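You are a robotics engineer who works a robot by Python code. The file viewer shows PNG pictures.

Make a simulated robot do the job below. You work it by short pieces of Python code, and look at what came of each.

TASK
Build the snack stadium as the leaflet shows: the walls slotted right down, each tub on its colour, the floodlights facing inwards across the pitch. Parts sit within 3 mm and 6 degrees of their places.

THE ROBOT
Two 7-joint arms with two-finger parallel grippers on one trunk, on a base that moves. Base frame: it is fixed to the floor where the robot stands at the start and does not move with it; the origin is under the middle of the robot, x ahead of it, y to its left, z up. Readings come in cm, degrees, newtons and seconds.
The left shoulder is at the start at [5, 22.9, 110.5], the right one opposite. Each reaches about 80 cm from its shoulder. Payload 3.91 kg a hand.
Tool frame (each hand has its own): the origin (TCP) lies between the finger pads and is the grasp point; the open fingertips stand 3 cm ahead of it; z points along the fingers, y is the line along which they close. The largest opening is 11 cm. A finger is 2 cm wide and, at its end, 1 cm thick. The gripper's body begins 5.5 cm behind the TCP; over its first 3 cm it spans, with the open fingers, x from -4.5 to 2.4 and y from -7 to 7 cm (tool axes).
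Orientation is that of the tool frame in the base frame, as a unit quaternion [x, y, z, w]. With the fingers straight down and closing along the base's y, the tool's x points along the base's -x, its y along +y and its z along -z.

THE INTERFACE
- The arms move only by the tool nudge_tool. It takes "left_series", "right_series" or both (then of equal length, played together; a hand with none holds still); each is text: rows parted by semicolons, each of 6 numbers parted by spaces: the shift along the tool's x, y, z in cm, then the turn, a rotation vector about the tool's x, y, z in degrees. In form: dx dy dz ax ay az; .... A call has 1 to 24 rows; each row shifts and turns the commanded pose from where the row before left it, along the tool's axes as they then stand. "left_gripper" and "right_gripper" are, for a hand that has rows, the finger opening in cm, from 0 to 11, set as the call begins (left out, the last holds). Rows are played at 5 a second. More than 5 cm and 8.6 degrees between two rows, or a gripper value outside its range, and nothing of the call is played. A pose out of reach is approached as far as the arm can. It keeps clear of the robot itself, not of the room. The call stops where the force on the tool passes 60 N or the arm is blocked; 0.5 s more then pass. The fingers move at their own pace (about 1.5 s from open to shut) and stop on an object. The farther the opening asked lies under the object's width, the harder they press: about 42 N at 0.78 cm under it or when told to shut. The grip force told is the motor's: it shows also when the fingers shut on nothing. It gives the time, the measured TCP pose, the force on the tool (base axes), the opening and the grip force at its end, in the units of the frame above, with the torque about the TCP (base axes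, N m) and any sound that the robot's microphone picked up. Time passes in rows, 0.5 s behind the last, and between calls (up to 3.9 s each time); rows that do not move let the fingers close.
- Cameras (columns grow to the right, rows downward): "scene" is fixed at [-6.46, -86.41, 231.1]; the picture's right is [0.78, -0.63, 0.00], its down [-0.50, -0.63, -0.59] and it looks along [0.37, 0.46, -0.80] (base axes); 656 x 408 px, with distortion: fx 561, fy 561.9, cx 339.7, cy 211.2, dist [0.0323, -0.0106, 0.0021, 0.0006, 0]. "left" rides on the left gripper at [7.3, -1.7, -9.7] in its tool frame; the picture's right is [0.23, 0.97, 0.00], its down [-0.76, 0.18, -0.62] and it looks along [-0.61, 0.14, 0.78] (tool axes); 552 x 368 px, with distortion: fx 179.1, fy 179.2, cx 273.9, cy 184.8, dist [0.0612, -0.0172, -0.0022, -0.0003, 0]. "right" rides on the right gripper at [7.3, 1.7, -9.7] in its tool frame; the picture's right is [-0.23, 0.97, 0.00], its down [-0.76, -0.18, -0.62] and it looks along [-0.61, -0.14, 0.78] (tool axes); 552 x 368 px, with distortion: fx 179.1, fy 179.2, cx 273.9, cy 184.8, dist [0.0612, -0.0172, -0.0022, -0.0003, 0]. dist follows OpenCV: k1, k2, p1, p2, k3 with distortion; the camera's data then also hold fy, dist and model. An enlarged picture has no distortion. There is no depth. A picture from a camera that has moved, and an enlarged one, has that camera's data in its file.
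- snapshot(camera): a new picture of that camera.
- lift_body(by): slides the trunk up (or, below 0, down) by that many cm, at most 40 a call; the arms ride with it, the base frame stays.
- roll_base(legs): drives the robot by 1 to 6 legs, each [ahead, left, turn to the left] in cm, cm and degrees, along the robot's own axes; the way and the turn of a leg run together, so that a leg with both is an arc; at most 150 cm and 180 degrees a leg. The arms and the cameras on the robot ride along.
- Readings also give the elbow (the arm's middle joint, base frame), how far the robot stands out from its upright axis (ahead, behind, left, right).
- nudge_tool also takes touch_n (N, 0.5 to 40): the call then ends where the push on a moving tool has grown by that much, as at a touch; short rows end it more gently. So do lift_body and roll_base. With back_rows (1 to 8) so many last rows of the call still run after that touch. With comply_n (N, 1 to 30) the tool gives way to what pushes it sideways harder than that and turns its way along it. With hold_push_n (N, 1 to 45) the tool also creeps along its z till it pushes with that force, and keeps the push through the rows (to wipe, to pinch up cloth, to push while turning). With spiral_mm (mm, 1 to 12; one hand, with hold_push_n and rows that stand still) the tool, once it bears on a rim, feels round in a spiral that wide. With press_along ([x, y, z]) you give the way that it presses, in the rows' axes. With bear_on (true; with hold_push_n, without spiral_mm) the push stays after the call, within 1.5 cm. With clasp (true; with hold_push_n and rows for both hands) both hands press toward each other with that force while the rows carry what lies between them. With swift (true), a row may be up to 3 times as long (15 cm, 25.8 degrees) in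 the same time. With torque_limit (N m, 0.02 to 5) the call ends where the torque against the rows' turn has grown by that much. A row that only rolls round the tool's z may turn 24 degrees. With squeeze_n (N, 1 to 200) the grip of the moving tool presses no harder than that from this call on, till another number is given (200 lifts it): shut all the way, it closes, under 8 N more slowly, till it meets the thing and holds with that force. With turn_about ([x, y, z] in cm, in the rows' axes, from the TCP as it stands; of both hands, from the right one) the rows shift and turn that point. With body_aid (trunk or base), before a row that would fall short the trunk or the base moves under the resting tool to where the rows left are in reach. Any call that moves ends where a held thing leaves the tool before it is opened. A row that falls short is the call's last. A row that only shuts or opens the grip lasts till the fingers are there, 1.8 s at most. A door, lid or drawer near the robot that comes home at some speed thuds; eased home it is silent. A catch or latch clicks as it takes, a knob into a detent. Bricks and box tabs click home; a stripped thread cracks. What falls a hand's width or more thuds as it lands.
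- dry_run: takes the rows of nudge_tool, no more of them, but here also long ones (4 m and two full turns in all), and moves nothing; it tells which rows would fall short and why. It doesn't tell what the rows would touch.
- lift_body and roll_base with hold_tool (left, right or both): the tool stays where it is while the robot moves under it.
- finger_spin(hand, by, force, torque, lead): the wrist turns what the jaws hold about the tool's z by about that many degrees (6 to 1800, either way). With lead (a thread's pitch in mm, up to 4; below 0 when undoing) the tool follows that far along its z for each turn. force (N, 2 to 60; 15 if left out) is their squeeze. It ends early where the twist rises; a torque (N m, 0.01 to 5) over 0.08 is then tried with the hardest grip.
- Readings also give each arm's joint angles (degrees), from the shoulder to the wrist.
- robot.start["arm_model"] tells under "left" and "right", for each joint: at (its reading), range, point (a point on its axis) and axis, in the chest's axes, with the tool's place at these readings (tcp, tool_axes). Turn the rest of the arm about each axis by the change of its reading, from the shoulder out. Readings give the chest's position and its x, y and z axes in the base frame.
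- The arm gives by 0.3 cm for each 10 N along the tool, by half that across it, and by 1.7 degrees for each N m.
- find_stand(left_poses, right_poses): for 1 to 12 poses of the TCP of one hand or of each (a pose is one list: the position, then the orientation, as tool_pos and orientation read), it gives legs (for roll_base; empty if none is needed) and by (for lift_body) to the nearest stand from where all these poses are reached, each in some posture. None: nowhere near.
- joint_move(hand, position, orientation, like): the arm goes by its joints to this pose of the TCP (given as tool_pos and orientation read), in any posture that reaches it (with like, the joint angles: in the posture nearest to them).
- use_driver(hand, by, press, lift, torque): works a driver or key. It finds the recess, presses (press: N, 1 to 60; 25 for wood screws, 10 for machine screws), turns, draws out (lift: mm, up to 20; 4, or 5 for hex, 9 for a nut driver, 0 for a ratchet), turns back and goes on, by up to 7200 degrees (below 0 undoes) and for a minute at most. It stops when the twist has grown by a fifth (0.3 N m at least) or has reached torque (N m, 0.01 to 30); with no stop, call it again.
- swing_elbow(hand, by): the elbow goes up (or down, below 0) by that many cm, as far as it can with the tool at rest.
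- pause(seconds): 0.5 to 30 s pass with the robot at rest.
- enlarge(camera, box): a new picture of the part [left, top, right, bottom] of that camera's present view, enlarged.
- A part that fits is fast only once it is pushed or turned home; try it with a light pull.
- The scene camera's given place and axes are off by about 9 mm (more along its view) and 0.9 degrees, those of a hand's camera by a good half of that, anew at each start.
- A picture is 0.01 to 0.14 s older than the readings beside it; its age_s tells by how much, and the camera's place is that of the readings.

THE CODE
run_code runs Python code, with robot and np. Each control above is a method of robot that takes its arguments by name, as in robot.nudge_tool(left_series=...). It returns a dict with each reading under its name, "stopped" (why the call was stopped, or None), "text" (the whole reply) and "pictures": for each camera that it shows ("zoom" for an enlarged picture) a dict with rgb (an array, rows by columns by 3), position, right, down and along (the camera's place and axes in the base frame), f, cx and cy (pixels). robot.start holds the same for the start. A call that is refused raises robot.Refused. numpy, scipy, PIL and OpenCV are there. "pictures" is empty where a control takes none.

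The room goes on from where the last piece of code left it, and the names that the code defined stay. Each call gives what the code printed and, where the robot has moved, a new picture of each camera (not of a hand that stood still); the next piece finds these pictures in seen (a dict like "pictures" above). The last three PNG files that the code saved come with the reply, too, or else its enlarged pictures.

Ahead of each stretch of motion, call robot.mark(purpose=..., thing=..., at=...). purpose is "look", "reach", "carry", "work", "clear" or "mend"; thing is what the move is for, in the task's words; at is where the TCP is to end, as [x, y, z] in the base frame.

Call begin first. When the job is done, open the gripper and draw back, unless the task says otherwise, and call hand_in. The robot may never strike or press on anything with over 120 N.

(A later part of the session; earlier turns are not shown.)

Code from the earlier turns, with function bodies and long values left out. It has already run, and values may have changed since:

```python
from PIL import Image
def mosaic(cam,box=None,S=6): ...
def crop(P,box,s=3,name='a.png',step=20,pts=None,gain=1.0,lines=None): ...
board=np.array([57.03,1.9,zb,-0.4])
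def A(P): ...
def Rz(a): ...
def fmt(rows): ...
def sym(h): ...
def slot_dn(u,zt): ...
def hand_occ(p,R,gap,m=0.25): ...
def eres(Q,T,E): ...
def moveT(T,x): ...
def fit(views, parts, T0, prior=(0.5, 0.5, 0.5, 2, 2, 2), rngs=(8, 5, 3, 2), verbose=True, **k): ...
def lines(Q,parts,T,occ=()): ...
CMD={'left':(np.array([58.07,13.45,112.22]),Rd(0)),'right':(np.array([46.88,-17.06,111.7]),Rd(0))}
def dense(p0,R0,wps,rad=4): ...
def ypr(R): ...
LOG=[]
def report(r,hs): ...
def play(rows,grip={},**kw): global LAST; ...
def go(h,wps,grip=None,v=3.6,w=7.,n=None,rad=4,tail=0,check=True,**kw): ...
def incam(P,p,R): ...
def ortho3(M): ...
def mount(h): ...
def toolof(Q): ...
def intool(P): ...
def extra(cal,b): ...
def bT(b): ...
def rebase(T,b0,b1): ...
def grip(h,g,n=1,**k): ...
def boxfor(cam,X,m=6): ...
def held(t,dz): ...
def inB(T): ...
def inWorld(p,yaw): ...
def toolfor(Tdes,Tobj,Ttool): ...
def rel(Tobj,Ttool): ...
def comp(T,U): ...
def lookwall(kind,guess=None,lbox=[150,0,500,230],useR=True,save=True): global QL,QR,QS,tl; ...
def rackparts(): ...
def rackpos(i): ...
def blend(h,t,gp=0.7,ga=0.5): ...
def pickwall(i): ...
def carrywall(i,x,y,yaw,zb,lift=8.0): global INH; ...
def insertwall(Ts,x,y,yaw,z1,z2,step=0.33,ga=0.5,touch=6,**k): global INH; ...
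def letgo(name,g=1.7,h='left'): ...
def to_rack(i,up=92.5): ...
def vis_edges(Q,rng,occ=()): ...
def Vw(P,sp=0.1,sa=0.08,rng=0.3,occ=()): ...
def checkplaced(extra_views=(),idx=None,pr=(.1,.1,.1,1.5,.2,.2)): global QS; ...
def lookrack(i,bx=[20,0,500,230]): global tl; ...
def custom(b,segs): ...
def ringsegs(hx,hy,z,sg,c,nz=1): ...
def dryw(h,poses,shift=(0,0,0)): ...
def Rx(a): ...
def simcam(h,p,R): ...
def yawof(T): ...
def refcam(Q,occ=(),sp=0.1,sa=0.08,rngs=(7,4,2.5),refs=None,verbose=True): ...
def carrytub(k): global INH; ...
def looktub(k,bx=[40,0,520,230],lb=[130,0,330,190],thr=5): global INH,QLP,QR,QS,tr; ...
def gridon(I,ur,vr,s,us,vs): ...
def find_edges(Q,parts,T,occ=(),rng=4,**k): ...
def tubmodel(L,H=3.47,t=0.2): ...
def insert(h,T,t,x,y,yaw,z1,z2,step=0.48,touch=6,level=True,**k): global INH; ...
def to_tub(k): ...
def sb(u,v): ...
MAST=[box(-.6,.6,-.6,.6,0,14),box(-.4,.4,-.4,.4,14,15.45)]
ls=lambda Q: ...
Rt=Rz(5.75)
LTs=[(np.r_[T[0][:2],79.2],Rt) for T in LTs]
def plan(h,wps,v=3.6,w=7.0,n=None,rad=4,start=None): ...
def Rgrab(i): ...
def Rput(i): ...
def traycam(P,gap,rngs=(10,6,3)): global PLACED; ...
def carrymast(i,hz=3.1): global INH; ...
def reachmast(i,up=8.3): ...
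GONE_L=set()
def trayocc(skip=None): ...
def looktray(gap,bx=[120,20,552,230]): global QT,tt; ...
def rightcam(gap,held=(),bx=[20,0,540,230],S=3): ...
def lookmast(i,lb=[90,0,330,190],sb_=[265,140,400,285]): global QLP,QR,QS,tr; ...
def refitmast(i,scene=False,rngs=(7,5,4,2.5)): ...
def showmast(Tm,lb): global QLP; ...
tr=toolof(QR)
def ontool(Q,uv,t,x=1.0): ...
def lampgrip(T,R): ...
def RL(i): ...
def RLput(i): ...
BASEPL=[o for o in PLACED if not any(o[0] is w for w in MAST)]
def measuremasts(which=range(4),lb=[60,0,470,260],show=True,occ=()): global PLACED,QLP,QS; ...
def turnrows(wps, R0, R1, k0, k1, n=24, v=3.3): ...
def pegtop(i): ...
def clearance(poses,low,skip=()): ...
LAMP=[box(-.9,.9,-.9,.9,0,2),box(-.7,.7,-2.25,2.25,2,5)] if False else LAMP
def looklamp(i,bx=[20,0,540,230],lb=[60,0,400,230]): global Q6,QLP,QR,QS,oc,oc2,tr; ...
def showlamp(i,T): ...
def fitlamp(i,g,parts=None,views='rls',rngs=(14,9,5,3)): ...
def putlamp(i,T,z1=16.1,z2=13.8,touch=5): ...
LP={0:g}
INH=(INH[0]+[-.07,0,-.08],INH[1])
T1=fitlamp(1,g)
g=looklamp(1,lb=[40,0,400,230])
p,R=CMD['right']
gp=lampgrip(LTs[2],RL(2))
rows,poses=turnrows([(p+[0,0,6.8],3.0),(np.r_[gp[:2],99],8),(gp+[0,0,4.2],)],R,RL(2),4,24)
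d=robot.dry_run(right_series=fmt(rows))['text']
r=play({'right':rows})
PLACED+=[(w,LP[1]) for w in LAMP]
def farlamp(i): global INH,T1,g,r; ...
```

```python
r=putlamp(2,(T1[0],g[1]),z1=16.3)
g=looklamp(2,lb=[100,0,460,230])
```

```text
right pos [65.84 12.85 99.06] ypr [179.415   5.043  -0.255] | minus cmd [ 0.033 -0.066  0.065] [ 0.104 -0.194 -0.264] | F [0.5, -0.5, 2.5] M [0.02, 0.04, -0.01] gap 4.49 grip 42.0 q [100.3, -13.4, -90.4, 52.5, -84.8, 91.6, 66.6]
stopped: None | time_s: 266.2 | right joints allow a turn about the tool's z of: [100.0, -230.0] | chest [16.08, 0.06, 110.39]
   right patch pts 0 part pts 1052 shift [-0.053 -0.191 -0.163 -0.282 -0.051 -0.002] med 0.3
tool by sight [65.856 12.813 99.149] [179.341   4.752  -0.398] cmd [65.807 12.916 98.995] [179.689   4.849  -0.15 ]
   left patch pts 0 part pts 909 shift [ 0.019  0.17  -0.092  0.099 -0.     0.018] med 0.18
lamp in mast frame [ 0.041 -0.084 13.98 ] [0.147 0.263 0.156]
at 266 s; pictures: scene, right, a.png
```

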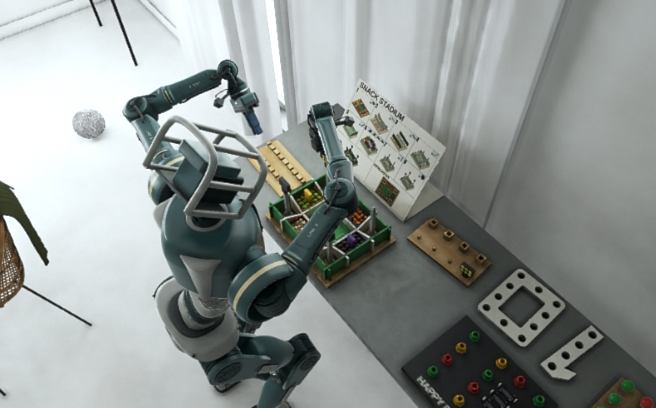

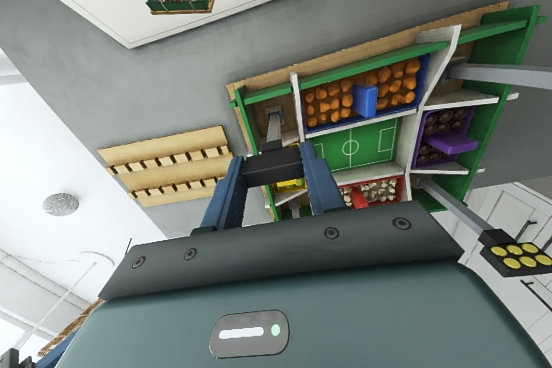

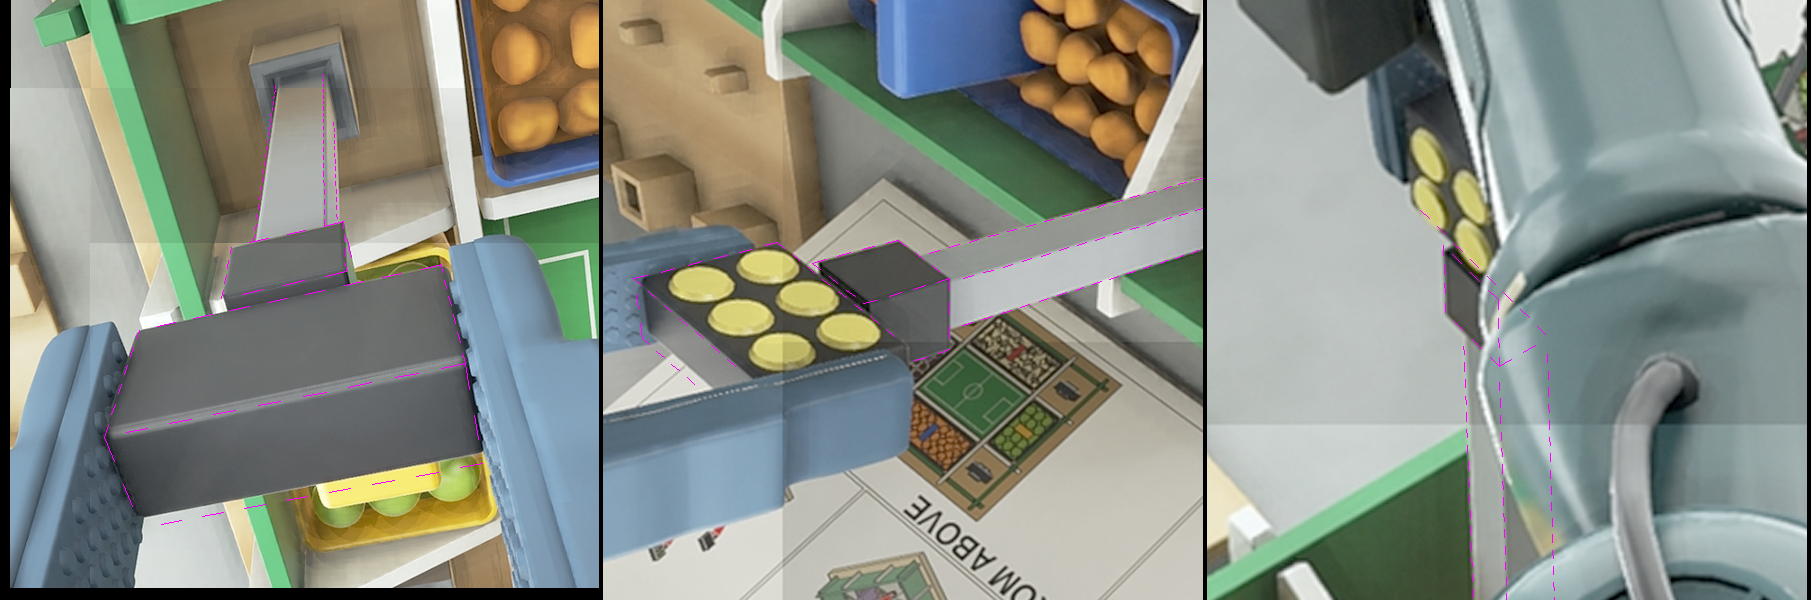

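```python
LP[2]=g
letgo('floodlight lamp',5.3,'right')
p,R=CMD['right']; gp=lampgrip(LTs[3],RL(3))
robot.mark(purpose='reach',thing='floodlight lamp',at=gp.tolist())
wps=[(p+[0,0,7],R,3.0),(np.r_[gp[:2],99],RL(3),8),(gp+[0,0,4.2],RL(3))]
rows,poses=plan('right',wps,v=3.6); clearance(poses,3.2); print(np.array([q for q,_ in poses]).round(1)[:5])
r=go('right',wps,v=3.6)
looktray(5.3,[20,0,460,230])
```

```text
right pos [65.82 12.89 98.89] ypr [179.415   5.043  -0.255] | minus cmd [ 0.013 -0.026 -0.105] [ 0.104 -0.194 -0.264] | F [-0.1, 1.1, -0.5] M [-0.03, 0.01, 0.01] gap 5.28 grip 0.0 q [100.1, -13.3, -90.5, 52.8, -84.9, 91.4, 66.7]
stopped: None | time_s: 266.8 | right joints allow a turn about the tool's z of: [100.0, -230.0] | chest [16.11, 0.07, 110.37]
0 []
1 []
2 [(np.float64(0.0), np.float64(1.5)), (np.float64(0.0), np.float64(3.9)), (np.float64(1.2), np.float64(6.9)), (np.float64(4.6), np.float64(6.9))]
3 [(np.float64(6.9), np.float64(5.1)), (np.float64(5.8), np.float64(4.7)), (np.float64(6.6), np.float64(4.2))]
[[ 65.8  12.9 100. ]
 [ 65.8  12.9 102.3]
 [ 66.1  11.8 105.4]
 [ 66.9   8.5 105.4]
 [ 67.8   5.1 104.9]]
right pos [ 78.88 -39.16  88.9 ] ypr [-174.321   11.473    0.34 ] | minus cmd [-0.189 -0.022 -0.018] [-0.285 -0.504 -0.138] | F [-0.7, 0.0, 0.5] M [0.01, -0.01, 0.0] gap 5.28 grip 0.1 q [87.8, 42.2, -91.5, 51.5, -90.3, 75.3, 3.8]
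stopped: None | time_s: 271.7 | right joints allow a turn about the tool's z of: [170.0, -170.0] | chest [16.18, -0.0, 110.15]
   right patch pts 0 part pts 158 shift [-0.109 -0.152  0.013  0.059  0.013  0.001] med 0.25
tool by sight [ 78.972 -39.174  88.892] [-174.362   11.381    0.257] cmd [ 79.069 -39.138  88.918] [-174.25   11.      0.  ]
at 272 s; pictures: scene, right, a.png
```

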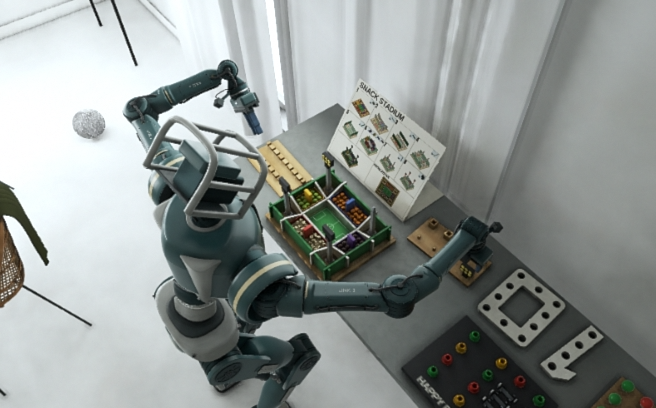

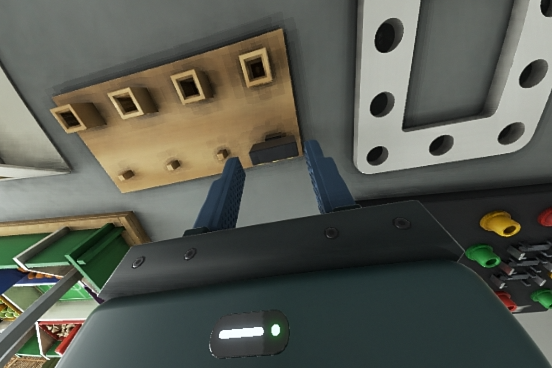

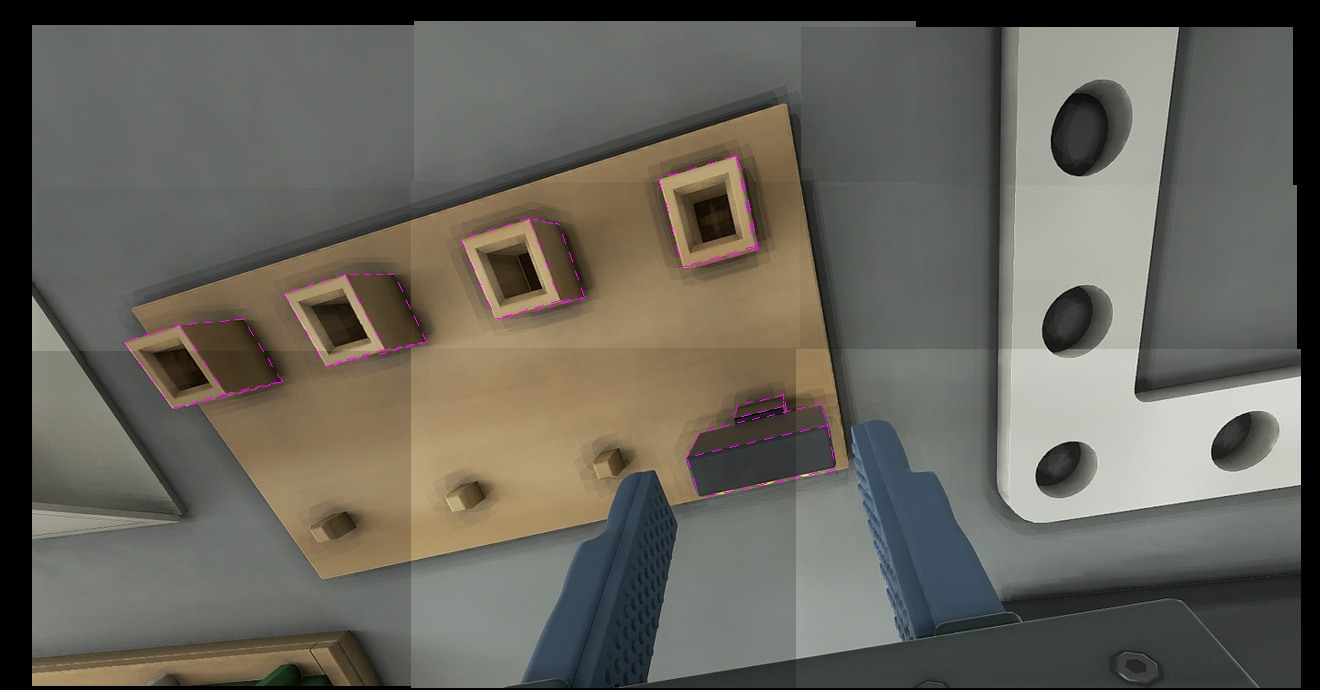

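```python
PLACED+=[(w,LP[2]) for w in LAMP]
farlamp(3)
```

```text
right pos [ 79.04 -39.16  84.8 ] ypr [-174.381   11.046   -0.263] | minus cmd [-0.029 -0.022  0.082] [ 0.262 -0.02  -0.081] | F [0.4, -0.5, -0.4] M [0.0, 0.0, 0.03] gap 5.28 grip 0.0 q [83.5, 40.6, -91.5, 48.2, -90.1, 71.4, 2.1]
stopped: None | time_s: 273.8 | right joints allow a turn about the tool's z of: [170.0, -170.0] | chest [16.18, -0.0, 110.15]
right pos [ 79.03 -39.16  84.81] ypr [-174.381   11.046   -0.263] | minus cmd [-0.039 -0.022  0.092] [ 0.262 -0.02  -0.081] | F [0.5, -0.3, -0.3] M [0.01, 0.01, 0.02] gap 4.45 grip 42.2 q [83.5, 40.6, -91.5, 48.2, -90.1, 71.4, 2.1]
stopped: None | time_s: 274.8 | right joints allow a turn about the tool's z of: [170.0, -170.0] | chest [16.18, -0.0, 110.15]
0 []
1 []
2 []
3 [(np.float64(6.3), np.float64(2.9)), (np.float64(3.1), np.float64(2.9)), (np.float64(0.5), np.float64(2.6)), (np.float64(0.2), np.float64(1.3)), (np.float64(0.2), np.float64(0.7))]
18 [ 65.441 -10.067 101.551] [179.552  11.      0.   ]
right pos [ 65.38 -10.02 101.56] ypr [179.651  11.136  -0.034] | minus cmd [-0.061  0.047  0.009] [ 0.032 -0.136  0.106] | F [0.2, -0.6, 0.4] M [-0.01, 0.01, 0.02] gap 4.45 grip 41.6 q [103.6, 29.9, -89.9, 96.0, -87.8, 91.2, 66.6]
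stopped: None | time_s: 278.9 | right joints allow a turn about the tool's z of: [100.0, -230.0] | chest [16.08, 0.06, 110.34]
   right patch pts 0 part pts 931 shift [-0.074 -0.146 -0.102 -0.11  -0.033 -0.056] med 0.28
tool by sight [ 65.438 -10.128 101.621] [179.56   10.955  -0.008] cmd [ 65.441 -10.067 101.551] [179.552  11.      0.   ]
   left patch pts 0 part pts 911 shift [ 0.024  0.162 -0.088  0.097 -0.001  0.014] med 0.18
lamp in mast frame [-0.006 -0.059 16.47 ] [ 1.023 -0.032 -0.044]
 fit p [ 65.696 -10.086  96.054] ypr [-1.424 -1.081 -0.011] sd [0.006 0.005 0.007 0.102 0.214 0.304] n [46, 63] med [0.29, 0.44]
in hand [-0.805 -0.043  5.514] [-0.808  0.     5.434]
lamp in mast frame [ 0.01  -0.016 16.391] [ 1.023 -0.032 -0.044]
at 279 s; pictures: scene, right, a.png
```

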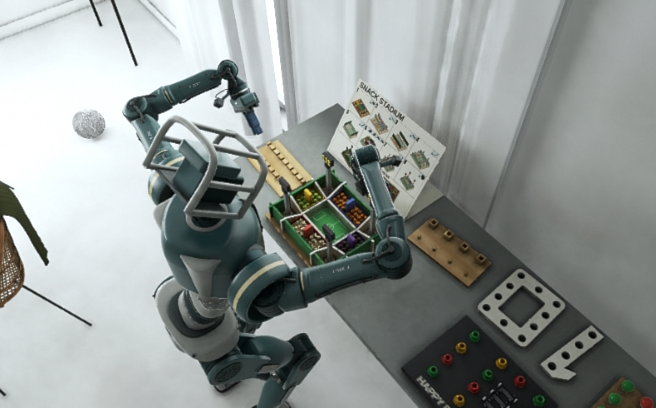

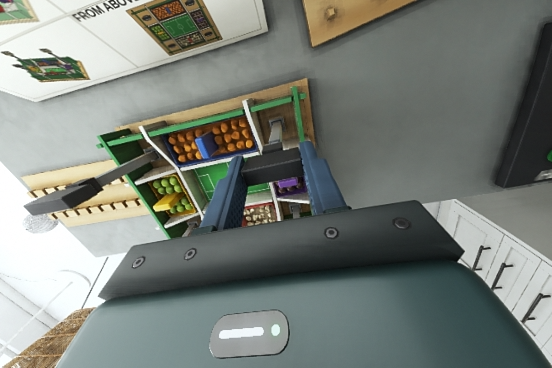

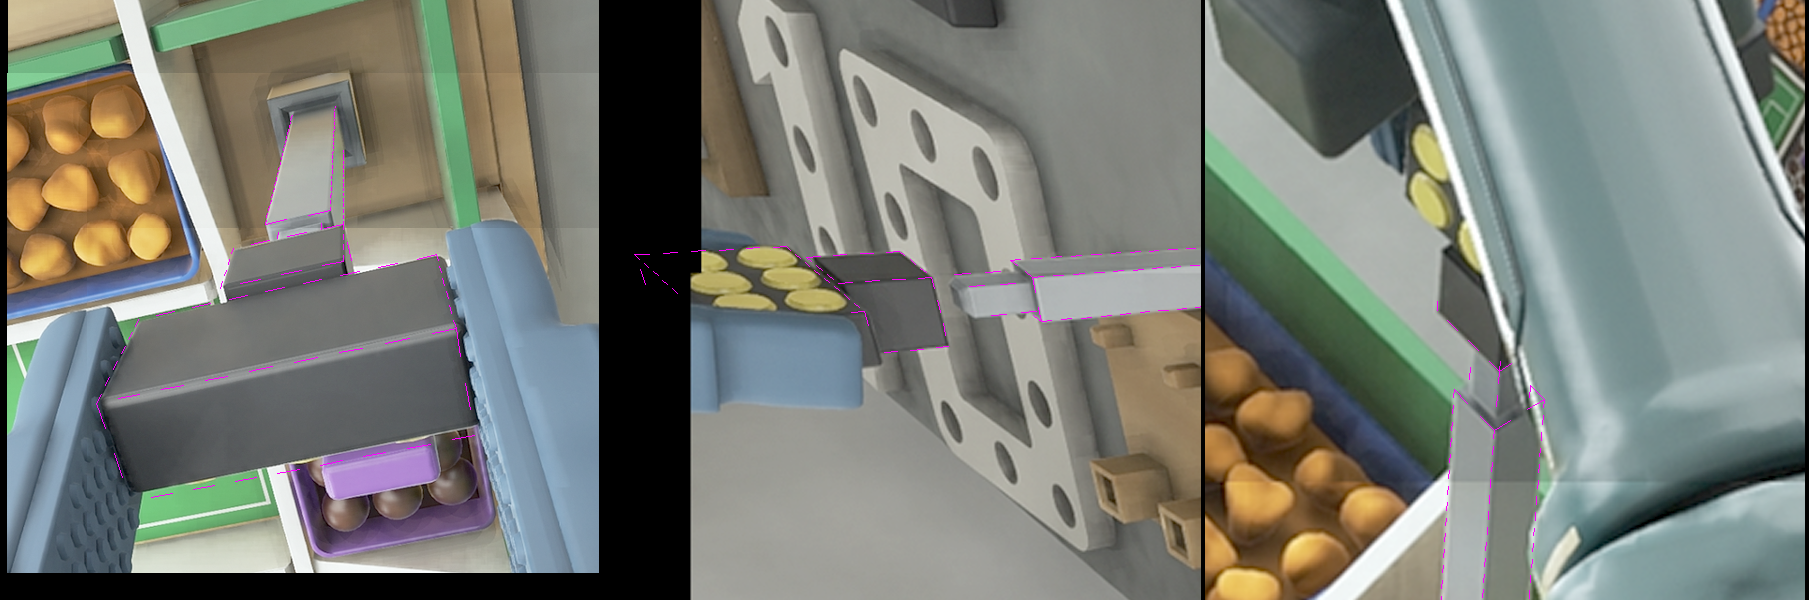

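```python
r=putlamp(3,(T1[0]+[0,-.025,0],g[1]))
g=looklamp(3,lb=[60,0,460,230])
```

```text
right pos [ 65.35 -10.08  99.15] ypr [179.663  11.25    0.082] | minus cmd [-0.075  0.005  0.084] [-0.088 -0.281  0.088] | F [-0.1, -0.2, 1.7] M [-0.03, 0.01, -0.01] gap 4.45 grip 42.3 q [101.3, 30.3, -91.2, 97.3, -90.0, 89.0, 67.3]
stopped: None | time_s: 280.8 | right joints allow a turn about the tool's z of: [100.0, -240.0] | chest [16.07, 0.06, 110.34]
   right patch pts 0 part pts 817 shift [ 0.033 -0.131 -0.174  0.003  0.072 -0.005] med 0.28
tool by sight [ 65.456 -10.144  99.243] [179.593  11.08    0.056] cmd [ 65.425 -10.085  99.066] [179.558  10.968  -0.006]
   left patch pts 0 part pts 907 shift [ 0.031  0.145 -0.079  0.087 -0.003 -0.001] med 0.18
lamp in mast frame [ 0.045 -0.065 14.015] [ 1.044 -0.158 -0.106]
at 281 s; pictures: scene, right, a.png
```

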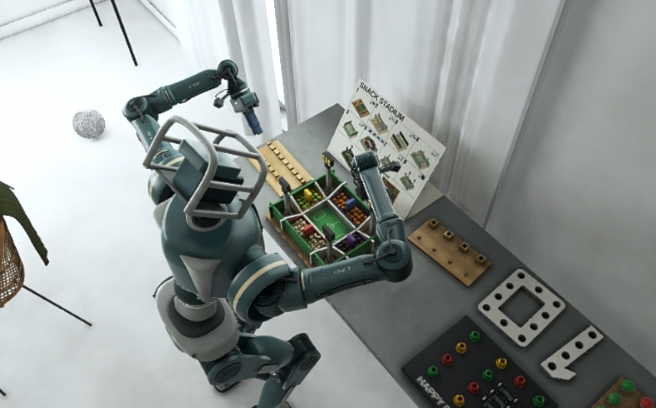

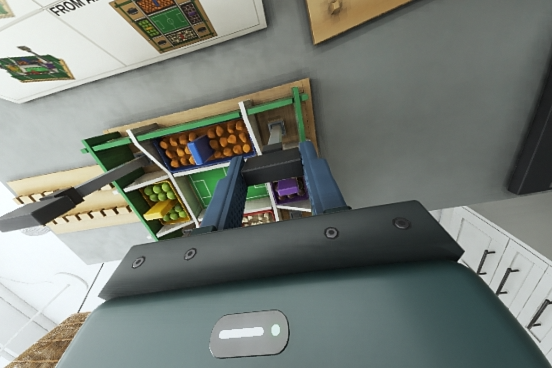

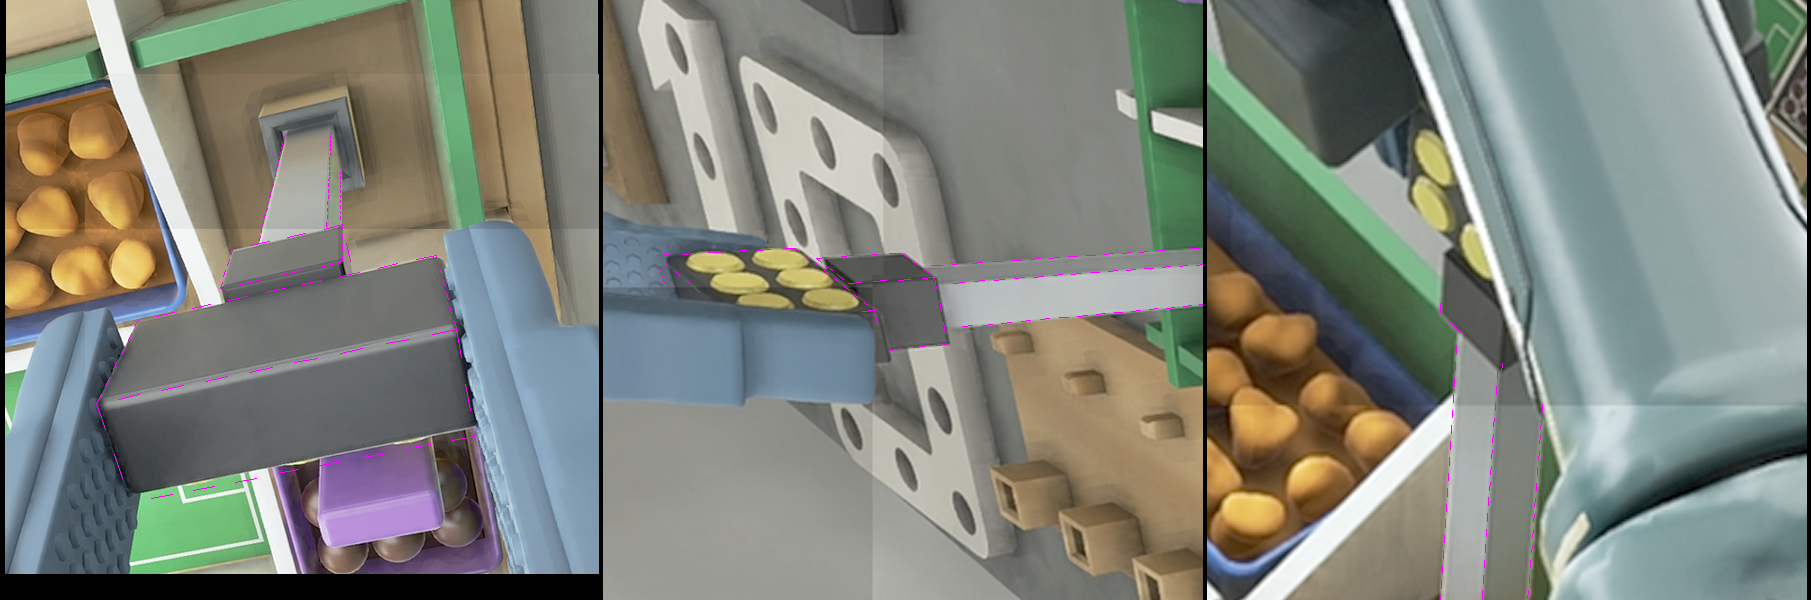

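```python
LP[3]=g; PLACED+=[(w,g) for w in LAMP]
p,R=CMD['right']; end=np.array([58.,-37,107])
robot.mark(purpose='clear',thing='floodlight lamp',at=end.tolist())
r=grip('right',6.5)
r=go('right',[(p+[0,0,8],R,3.5),(end,R)],v=3.3)
```

```text
right pos [ 65.37 -10.01  99.07] ypr [179.663  11.25    0.082] | minus cmd [-0.055  0.075  0.004] [-0.088 -0.281  0.088] | F [0.1, -0.2, 0.8] M [0.0, 0.02, -0.04] gap 6.45 grip 0.0 q [101.2, 30.4, -91.3, 97.4, -90.1, 88.9, 67.4]
stopped: None | time_s: 281.6 | right joints allow a turn about the tool's z of: [100.0, -240.0] | chest [16.09, 0.06, 110.34]
right pos [ 57.96 -37.12 106.99] ypr [179.651  11.25   -0.034] | minus cmd [-0.04 -0.12 -0.01] [ 0.026 -0.282  0.099] | F [0.2, 0.4, 0.5] M [0.0, 0.02, 0.02] gap 6.45 grip 0.1 q [108.1, 73.8, -82.5, 108.0, -83.8, 102.9, 35.3]
stopped: None | time_s: 284.9 | right joints allow a turn about the tool's z of: [130.0, -200.0] | chest [16.07, 0.06, 110.56]
at 285 s; pictures: scene, right
```

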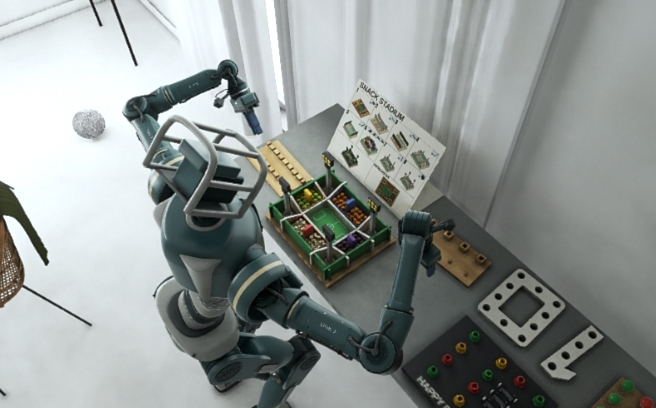

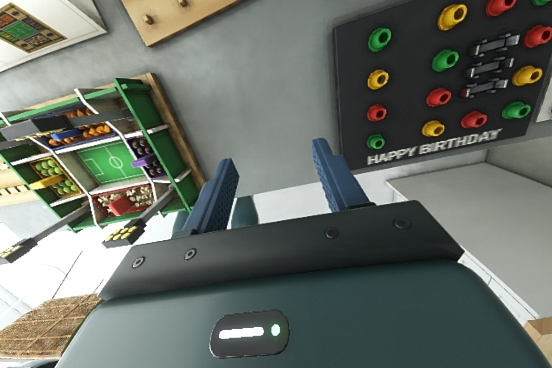

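```python
P=A(mosaic('left',[40,0,470,260],S=5)); QLP=refcam(P,hand_occ(*toolof(P),2),refs=BASEPL[1:])
P=A(mosaic('right',[0,50,240,290],S=5)); ocr=hand_occ(*toolof(P),6.5); QR=refcam(P,ocr,refs=BASEPL[1:],sp=.2,sa=.15,rngs=(14,9,5,3,2.5))
QS=Vw(mosaic('scene',[260,135,410,295]))
ocl=hand_occ(*toolof(QLP),2)
groups={}
for w,T in PLACED[1:]: groups.setdefault(id(T),(T,[]))[1].append(w)
FIN=[]
for k,(T,ws) in groups.items():
    oth=[o for o in PLACED if o[1] is not T]
    kind='mast' if ws[0] is MAST[0] else 'lamp' if ws[0] is LAMP[0] else 'part'
    ws2=[w for w in ws if w.seg]
    if not ws2: continue
    try:
        F=fit([(QLP,oth+ocl),(QR,oth+ocr),(QS,oth)],ws2,T,prior=(.2,.2,.2,1,1,1),rngs=(6,4,2.5),step=.3,thr=3,verbose=False)
    except Exception as e: print('err',e); continue
    FIN.append((ws,F)); b=inB(F); print(kind,len(ws),b[0].round(2),b[1].round(1),'moved',(F[0]-T[0]).round(2))
for Q,n,o in ((QS,'a.png',[]),(QLP,'b.png',ocl),(QR,'c.png',ocr)):
    h,w=Q['rgb'].shape[:2]; crop(Q,[0,0,w,h],950/h,n,step=0,gain=1.3)
```

```text
left patch pts 0 part pts 913 shift [ 0.022  0.161 -0.091  0.095 -0.     0.012] med 0.19
   right patch pts 0 part pts 1088 shift [ 0.098 -0.019 -0.156  0.015  0.038  0.041] med 0.32
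part 1 [ 4.96  0.01 -0.67] [89.9  0.   0.2] moved [ 0.01 -0.01  0.01]
part 1 [-5.03  0.01 -0.66] [89.9  0.   0.2] moved [ 0.01 -0.03 -0.01]
part 1 [12.02  0.05 -0.7 ] [90.1 -0.1  0.2] moved [0.08 0.02 0.02]
part 1 [-12.05   0.07  -0.65] [89.9 -0.   0.2] moved [-0.02 -0.02 -0.01]
part 1 [-0.01 -8.02 -0.08] [-0.1  0.  -0.4] moved [ 0.   -0.02  0.01]
part 1 [-0.05  8.04 -0.07] [-0.1  0.1 -0.2] moved [-0.   -0.01  0.  ]
part 1 [ -0.03 -15.05  -0.08] [-0.1  0.1 -0.9] moved [-0.01 -0.09 -0.01]
part 1 [ 0.05 15.01 -0.07] [-0.   0.1 -0.5] moved [-0.   -0.04 -0.  ]
part 1 [ -8.5  -11.48   0.1 ] [-0.3  0.2  1.5] moved [-0.    0.02  0.02]
part 1 [-8.5  11.53  0.05] [ 0.4 -0.1 -0.1] moved [ 0.    0.03 -0.03]
part 1 [  8.5  -11.51   0.09] [0.2 0.3 0.4] moved [-0.   -0.01  0.01]
part 1 [ 8.51 11.53  0.07] [ 0.5 -0.2 -0.4] moved [ 0.01  0.03 -0.01]
part 5 [  0.07 -11.49   0.02] [-89.7  -0.2   0.1] moved [ 0.03 -0.08 -0.04]
part 1 [-0.   11.56  0.07] [-90.3   0.6   0.1] moved [0.02 0.01 0.01]
part 1 [ 8.56 -0.05  0.07] [-0.2 -0.6  0.1] moved [-0.   -0.03  0.01]
part 1 [-8.48  0.    0.09] [0.4 0.3 0.2] moved [ 0.   -0.02  0.05]
mast 2 [-8.45 11.49 -0.  ] [0.2 0.1 0.2] moved [0.01 0.02 0.  ]
mast 2 [ -8.45 -11.51  -0.  ] [-0.4  0.1  0.2] moved [-0.01 -0.01 -0.  ]
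mast 2 [ 8.47 11.53 -0.03] [ 0.  -0.1  0.3] moved [0.01 0.   0.  ]
mast 2 [  8.51 -11.55  -0.04] [-0.6  0.  -0. ] moved [ 0.01 -0.01 -0.  ]
lamp 2 [-8.42 11.41 13.98] [179.9  -0.3  -0.9] moved [ 0.07 -0.02 -0.02]
lamp 2 [ -8.49 -11.52  13.99] [179.6   0.7   0.3] moved [-0.07 -0.01 -0.02]
lamp 2 [ 8.49 11.43 13.93] [-0.9  0.8  0.1] moved [-0.01  0.05 -0.02]
lamp 2 [  8.54 -11.58  13.95] [0.3 0.6 1.6] moved [-0.01  0.04 -0.03]
at 285 s; pictures: a.png, b.png, c.png
```

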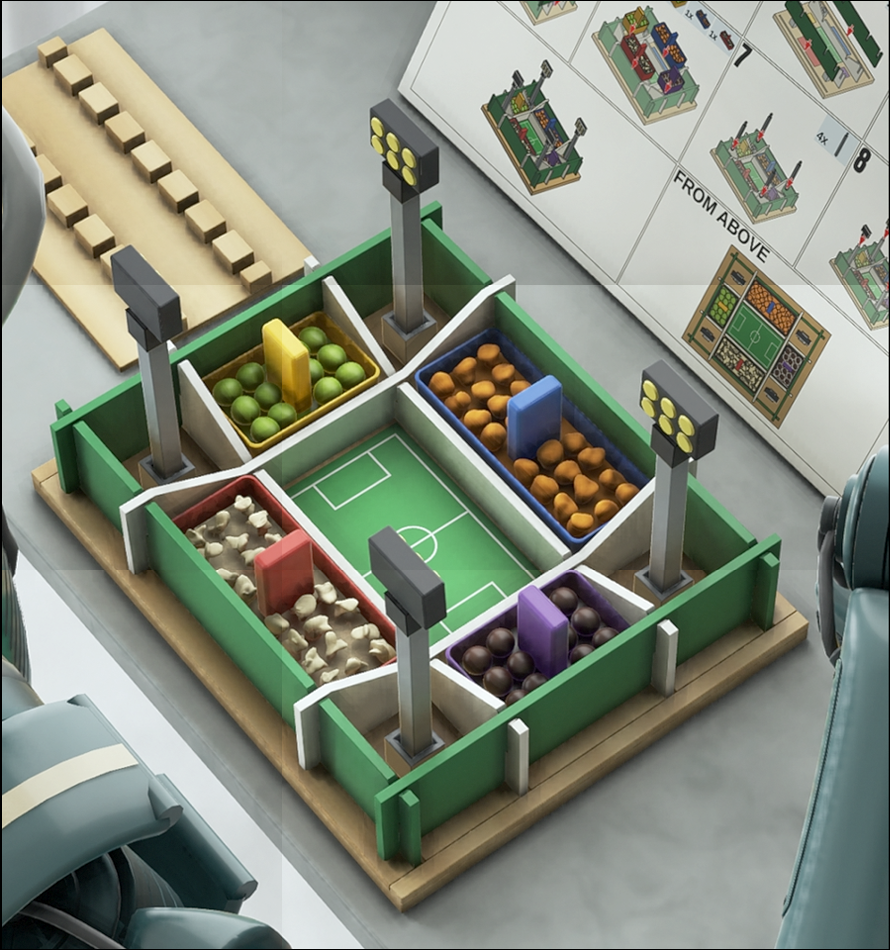

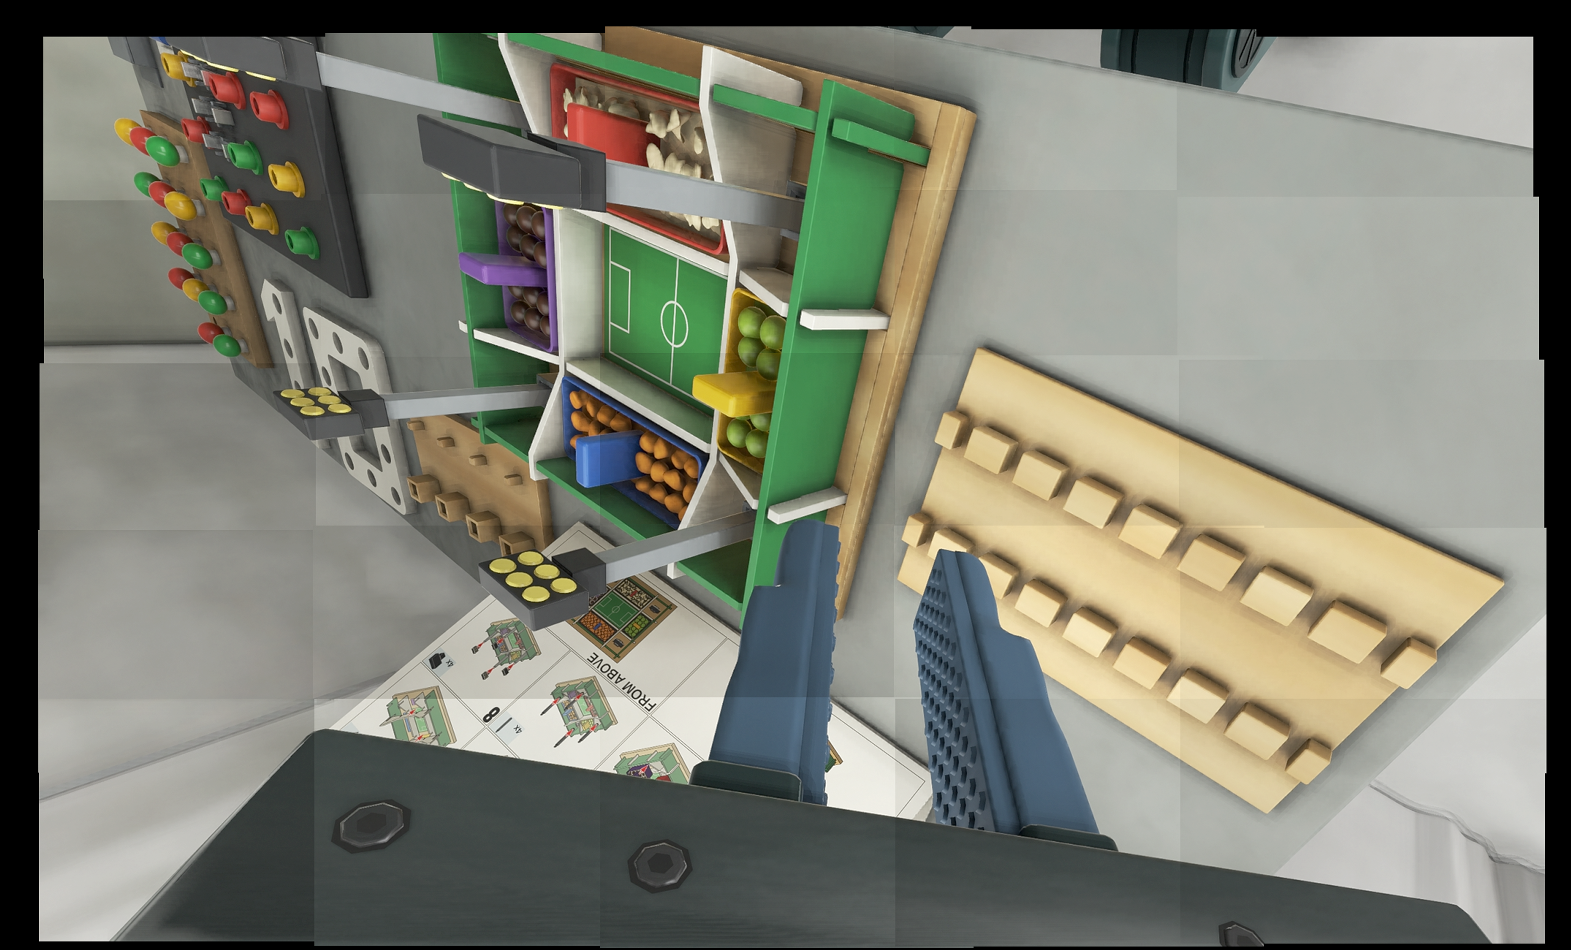

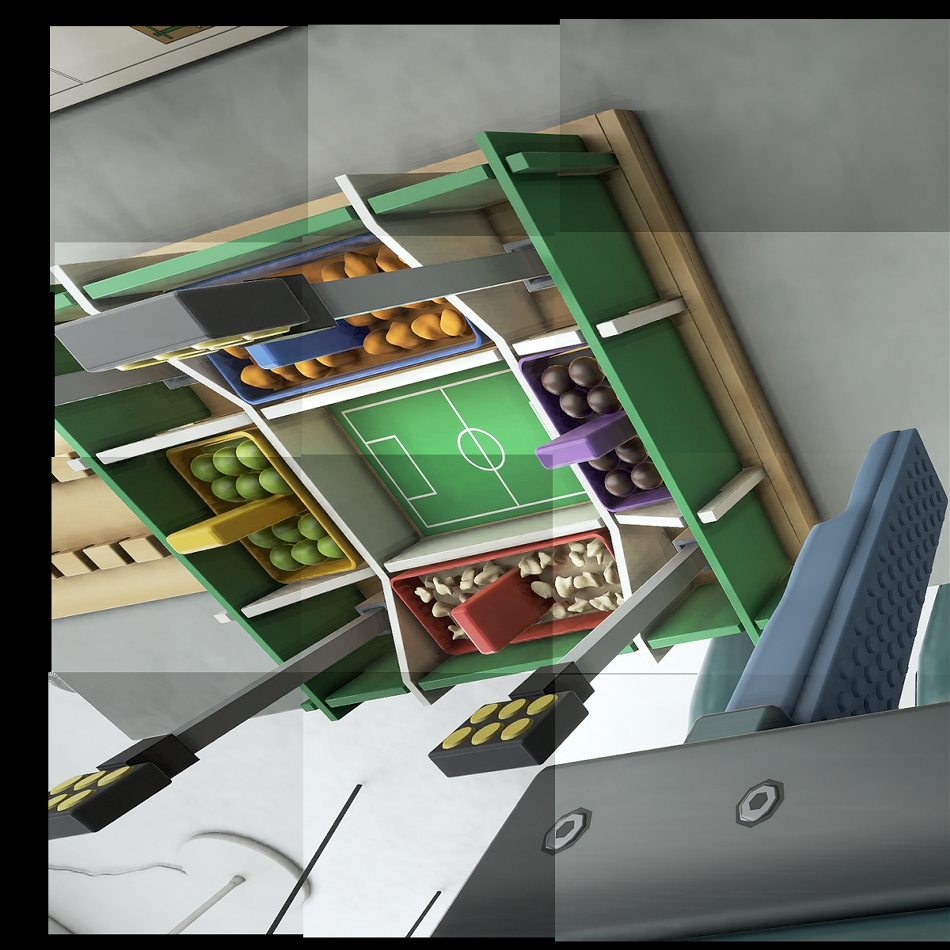

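```python
a=robot.start['pictures']['scene']['rgb']; b=robot.snapshot(camera='scene')['pictures']['scene']['rgb']
im=np.concatenate([a[60:,200:],b[60:,200:]],1); Image.fromarray(im).resize((im.shape[1]*2,im.shape[0]*2),Image.BICUBIC).save('a.png')
```

```text
at 285 s; pictures: a.png
```

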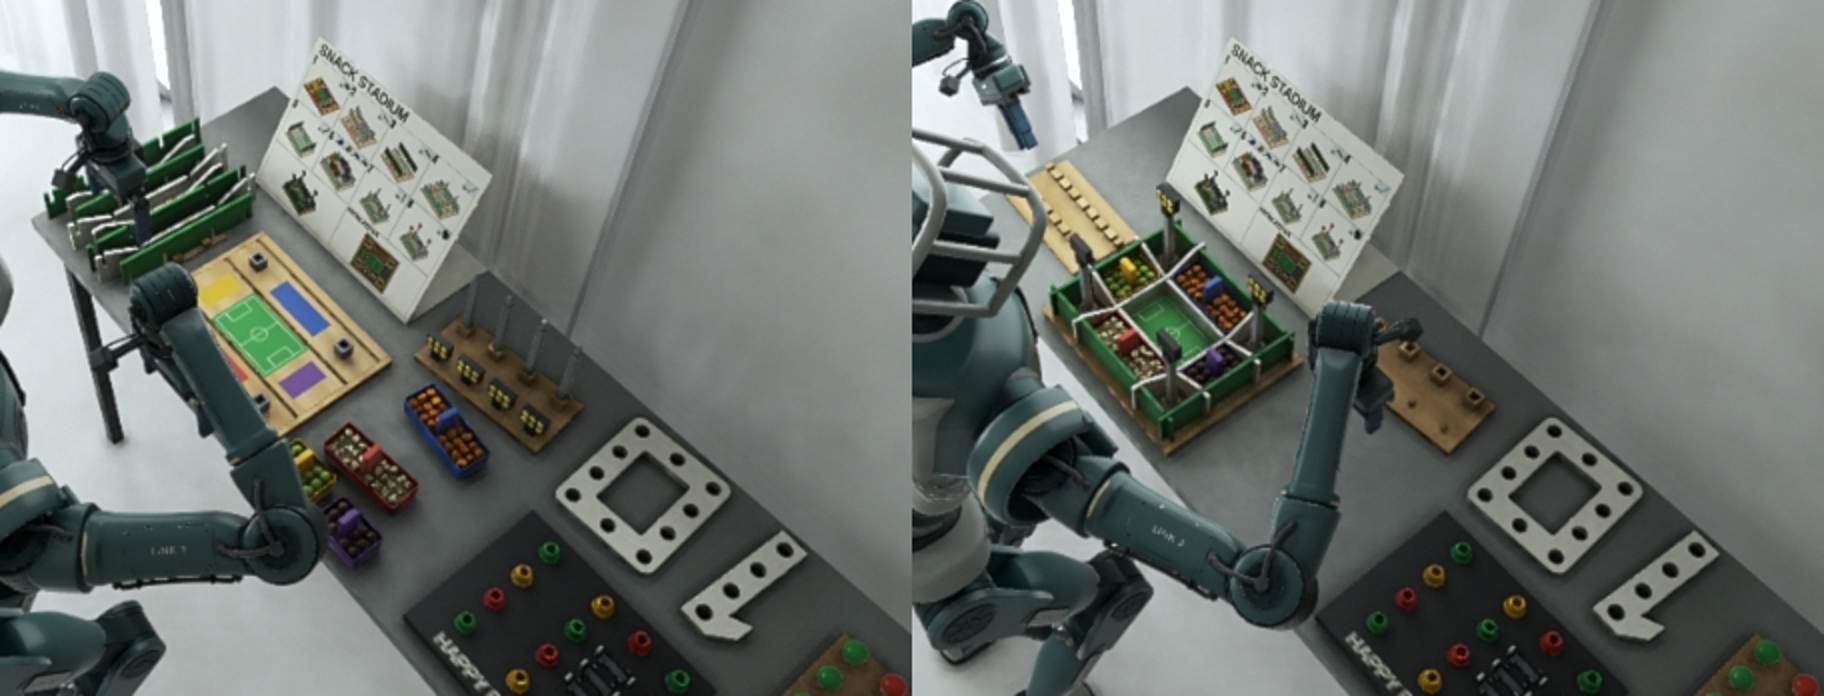

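Request:
hand_in()

```text
Handed in.
```

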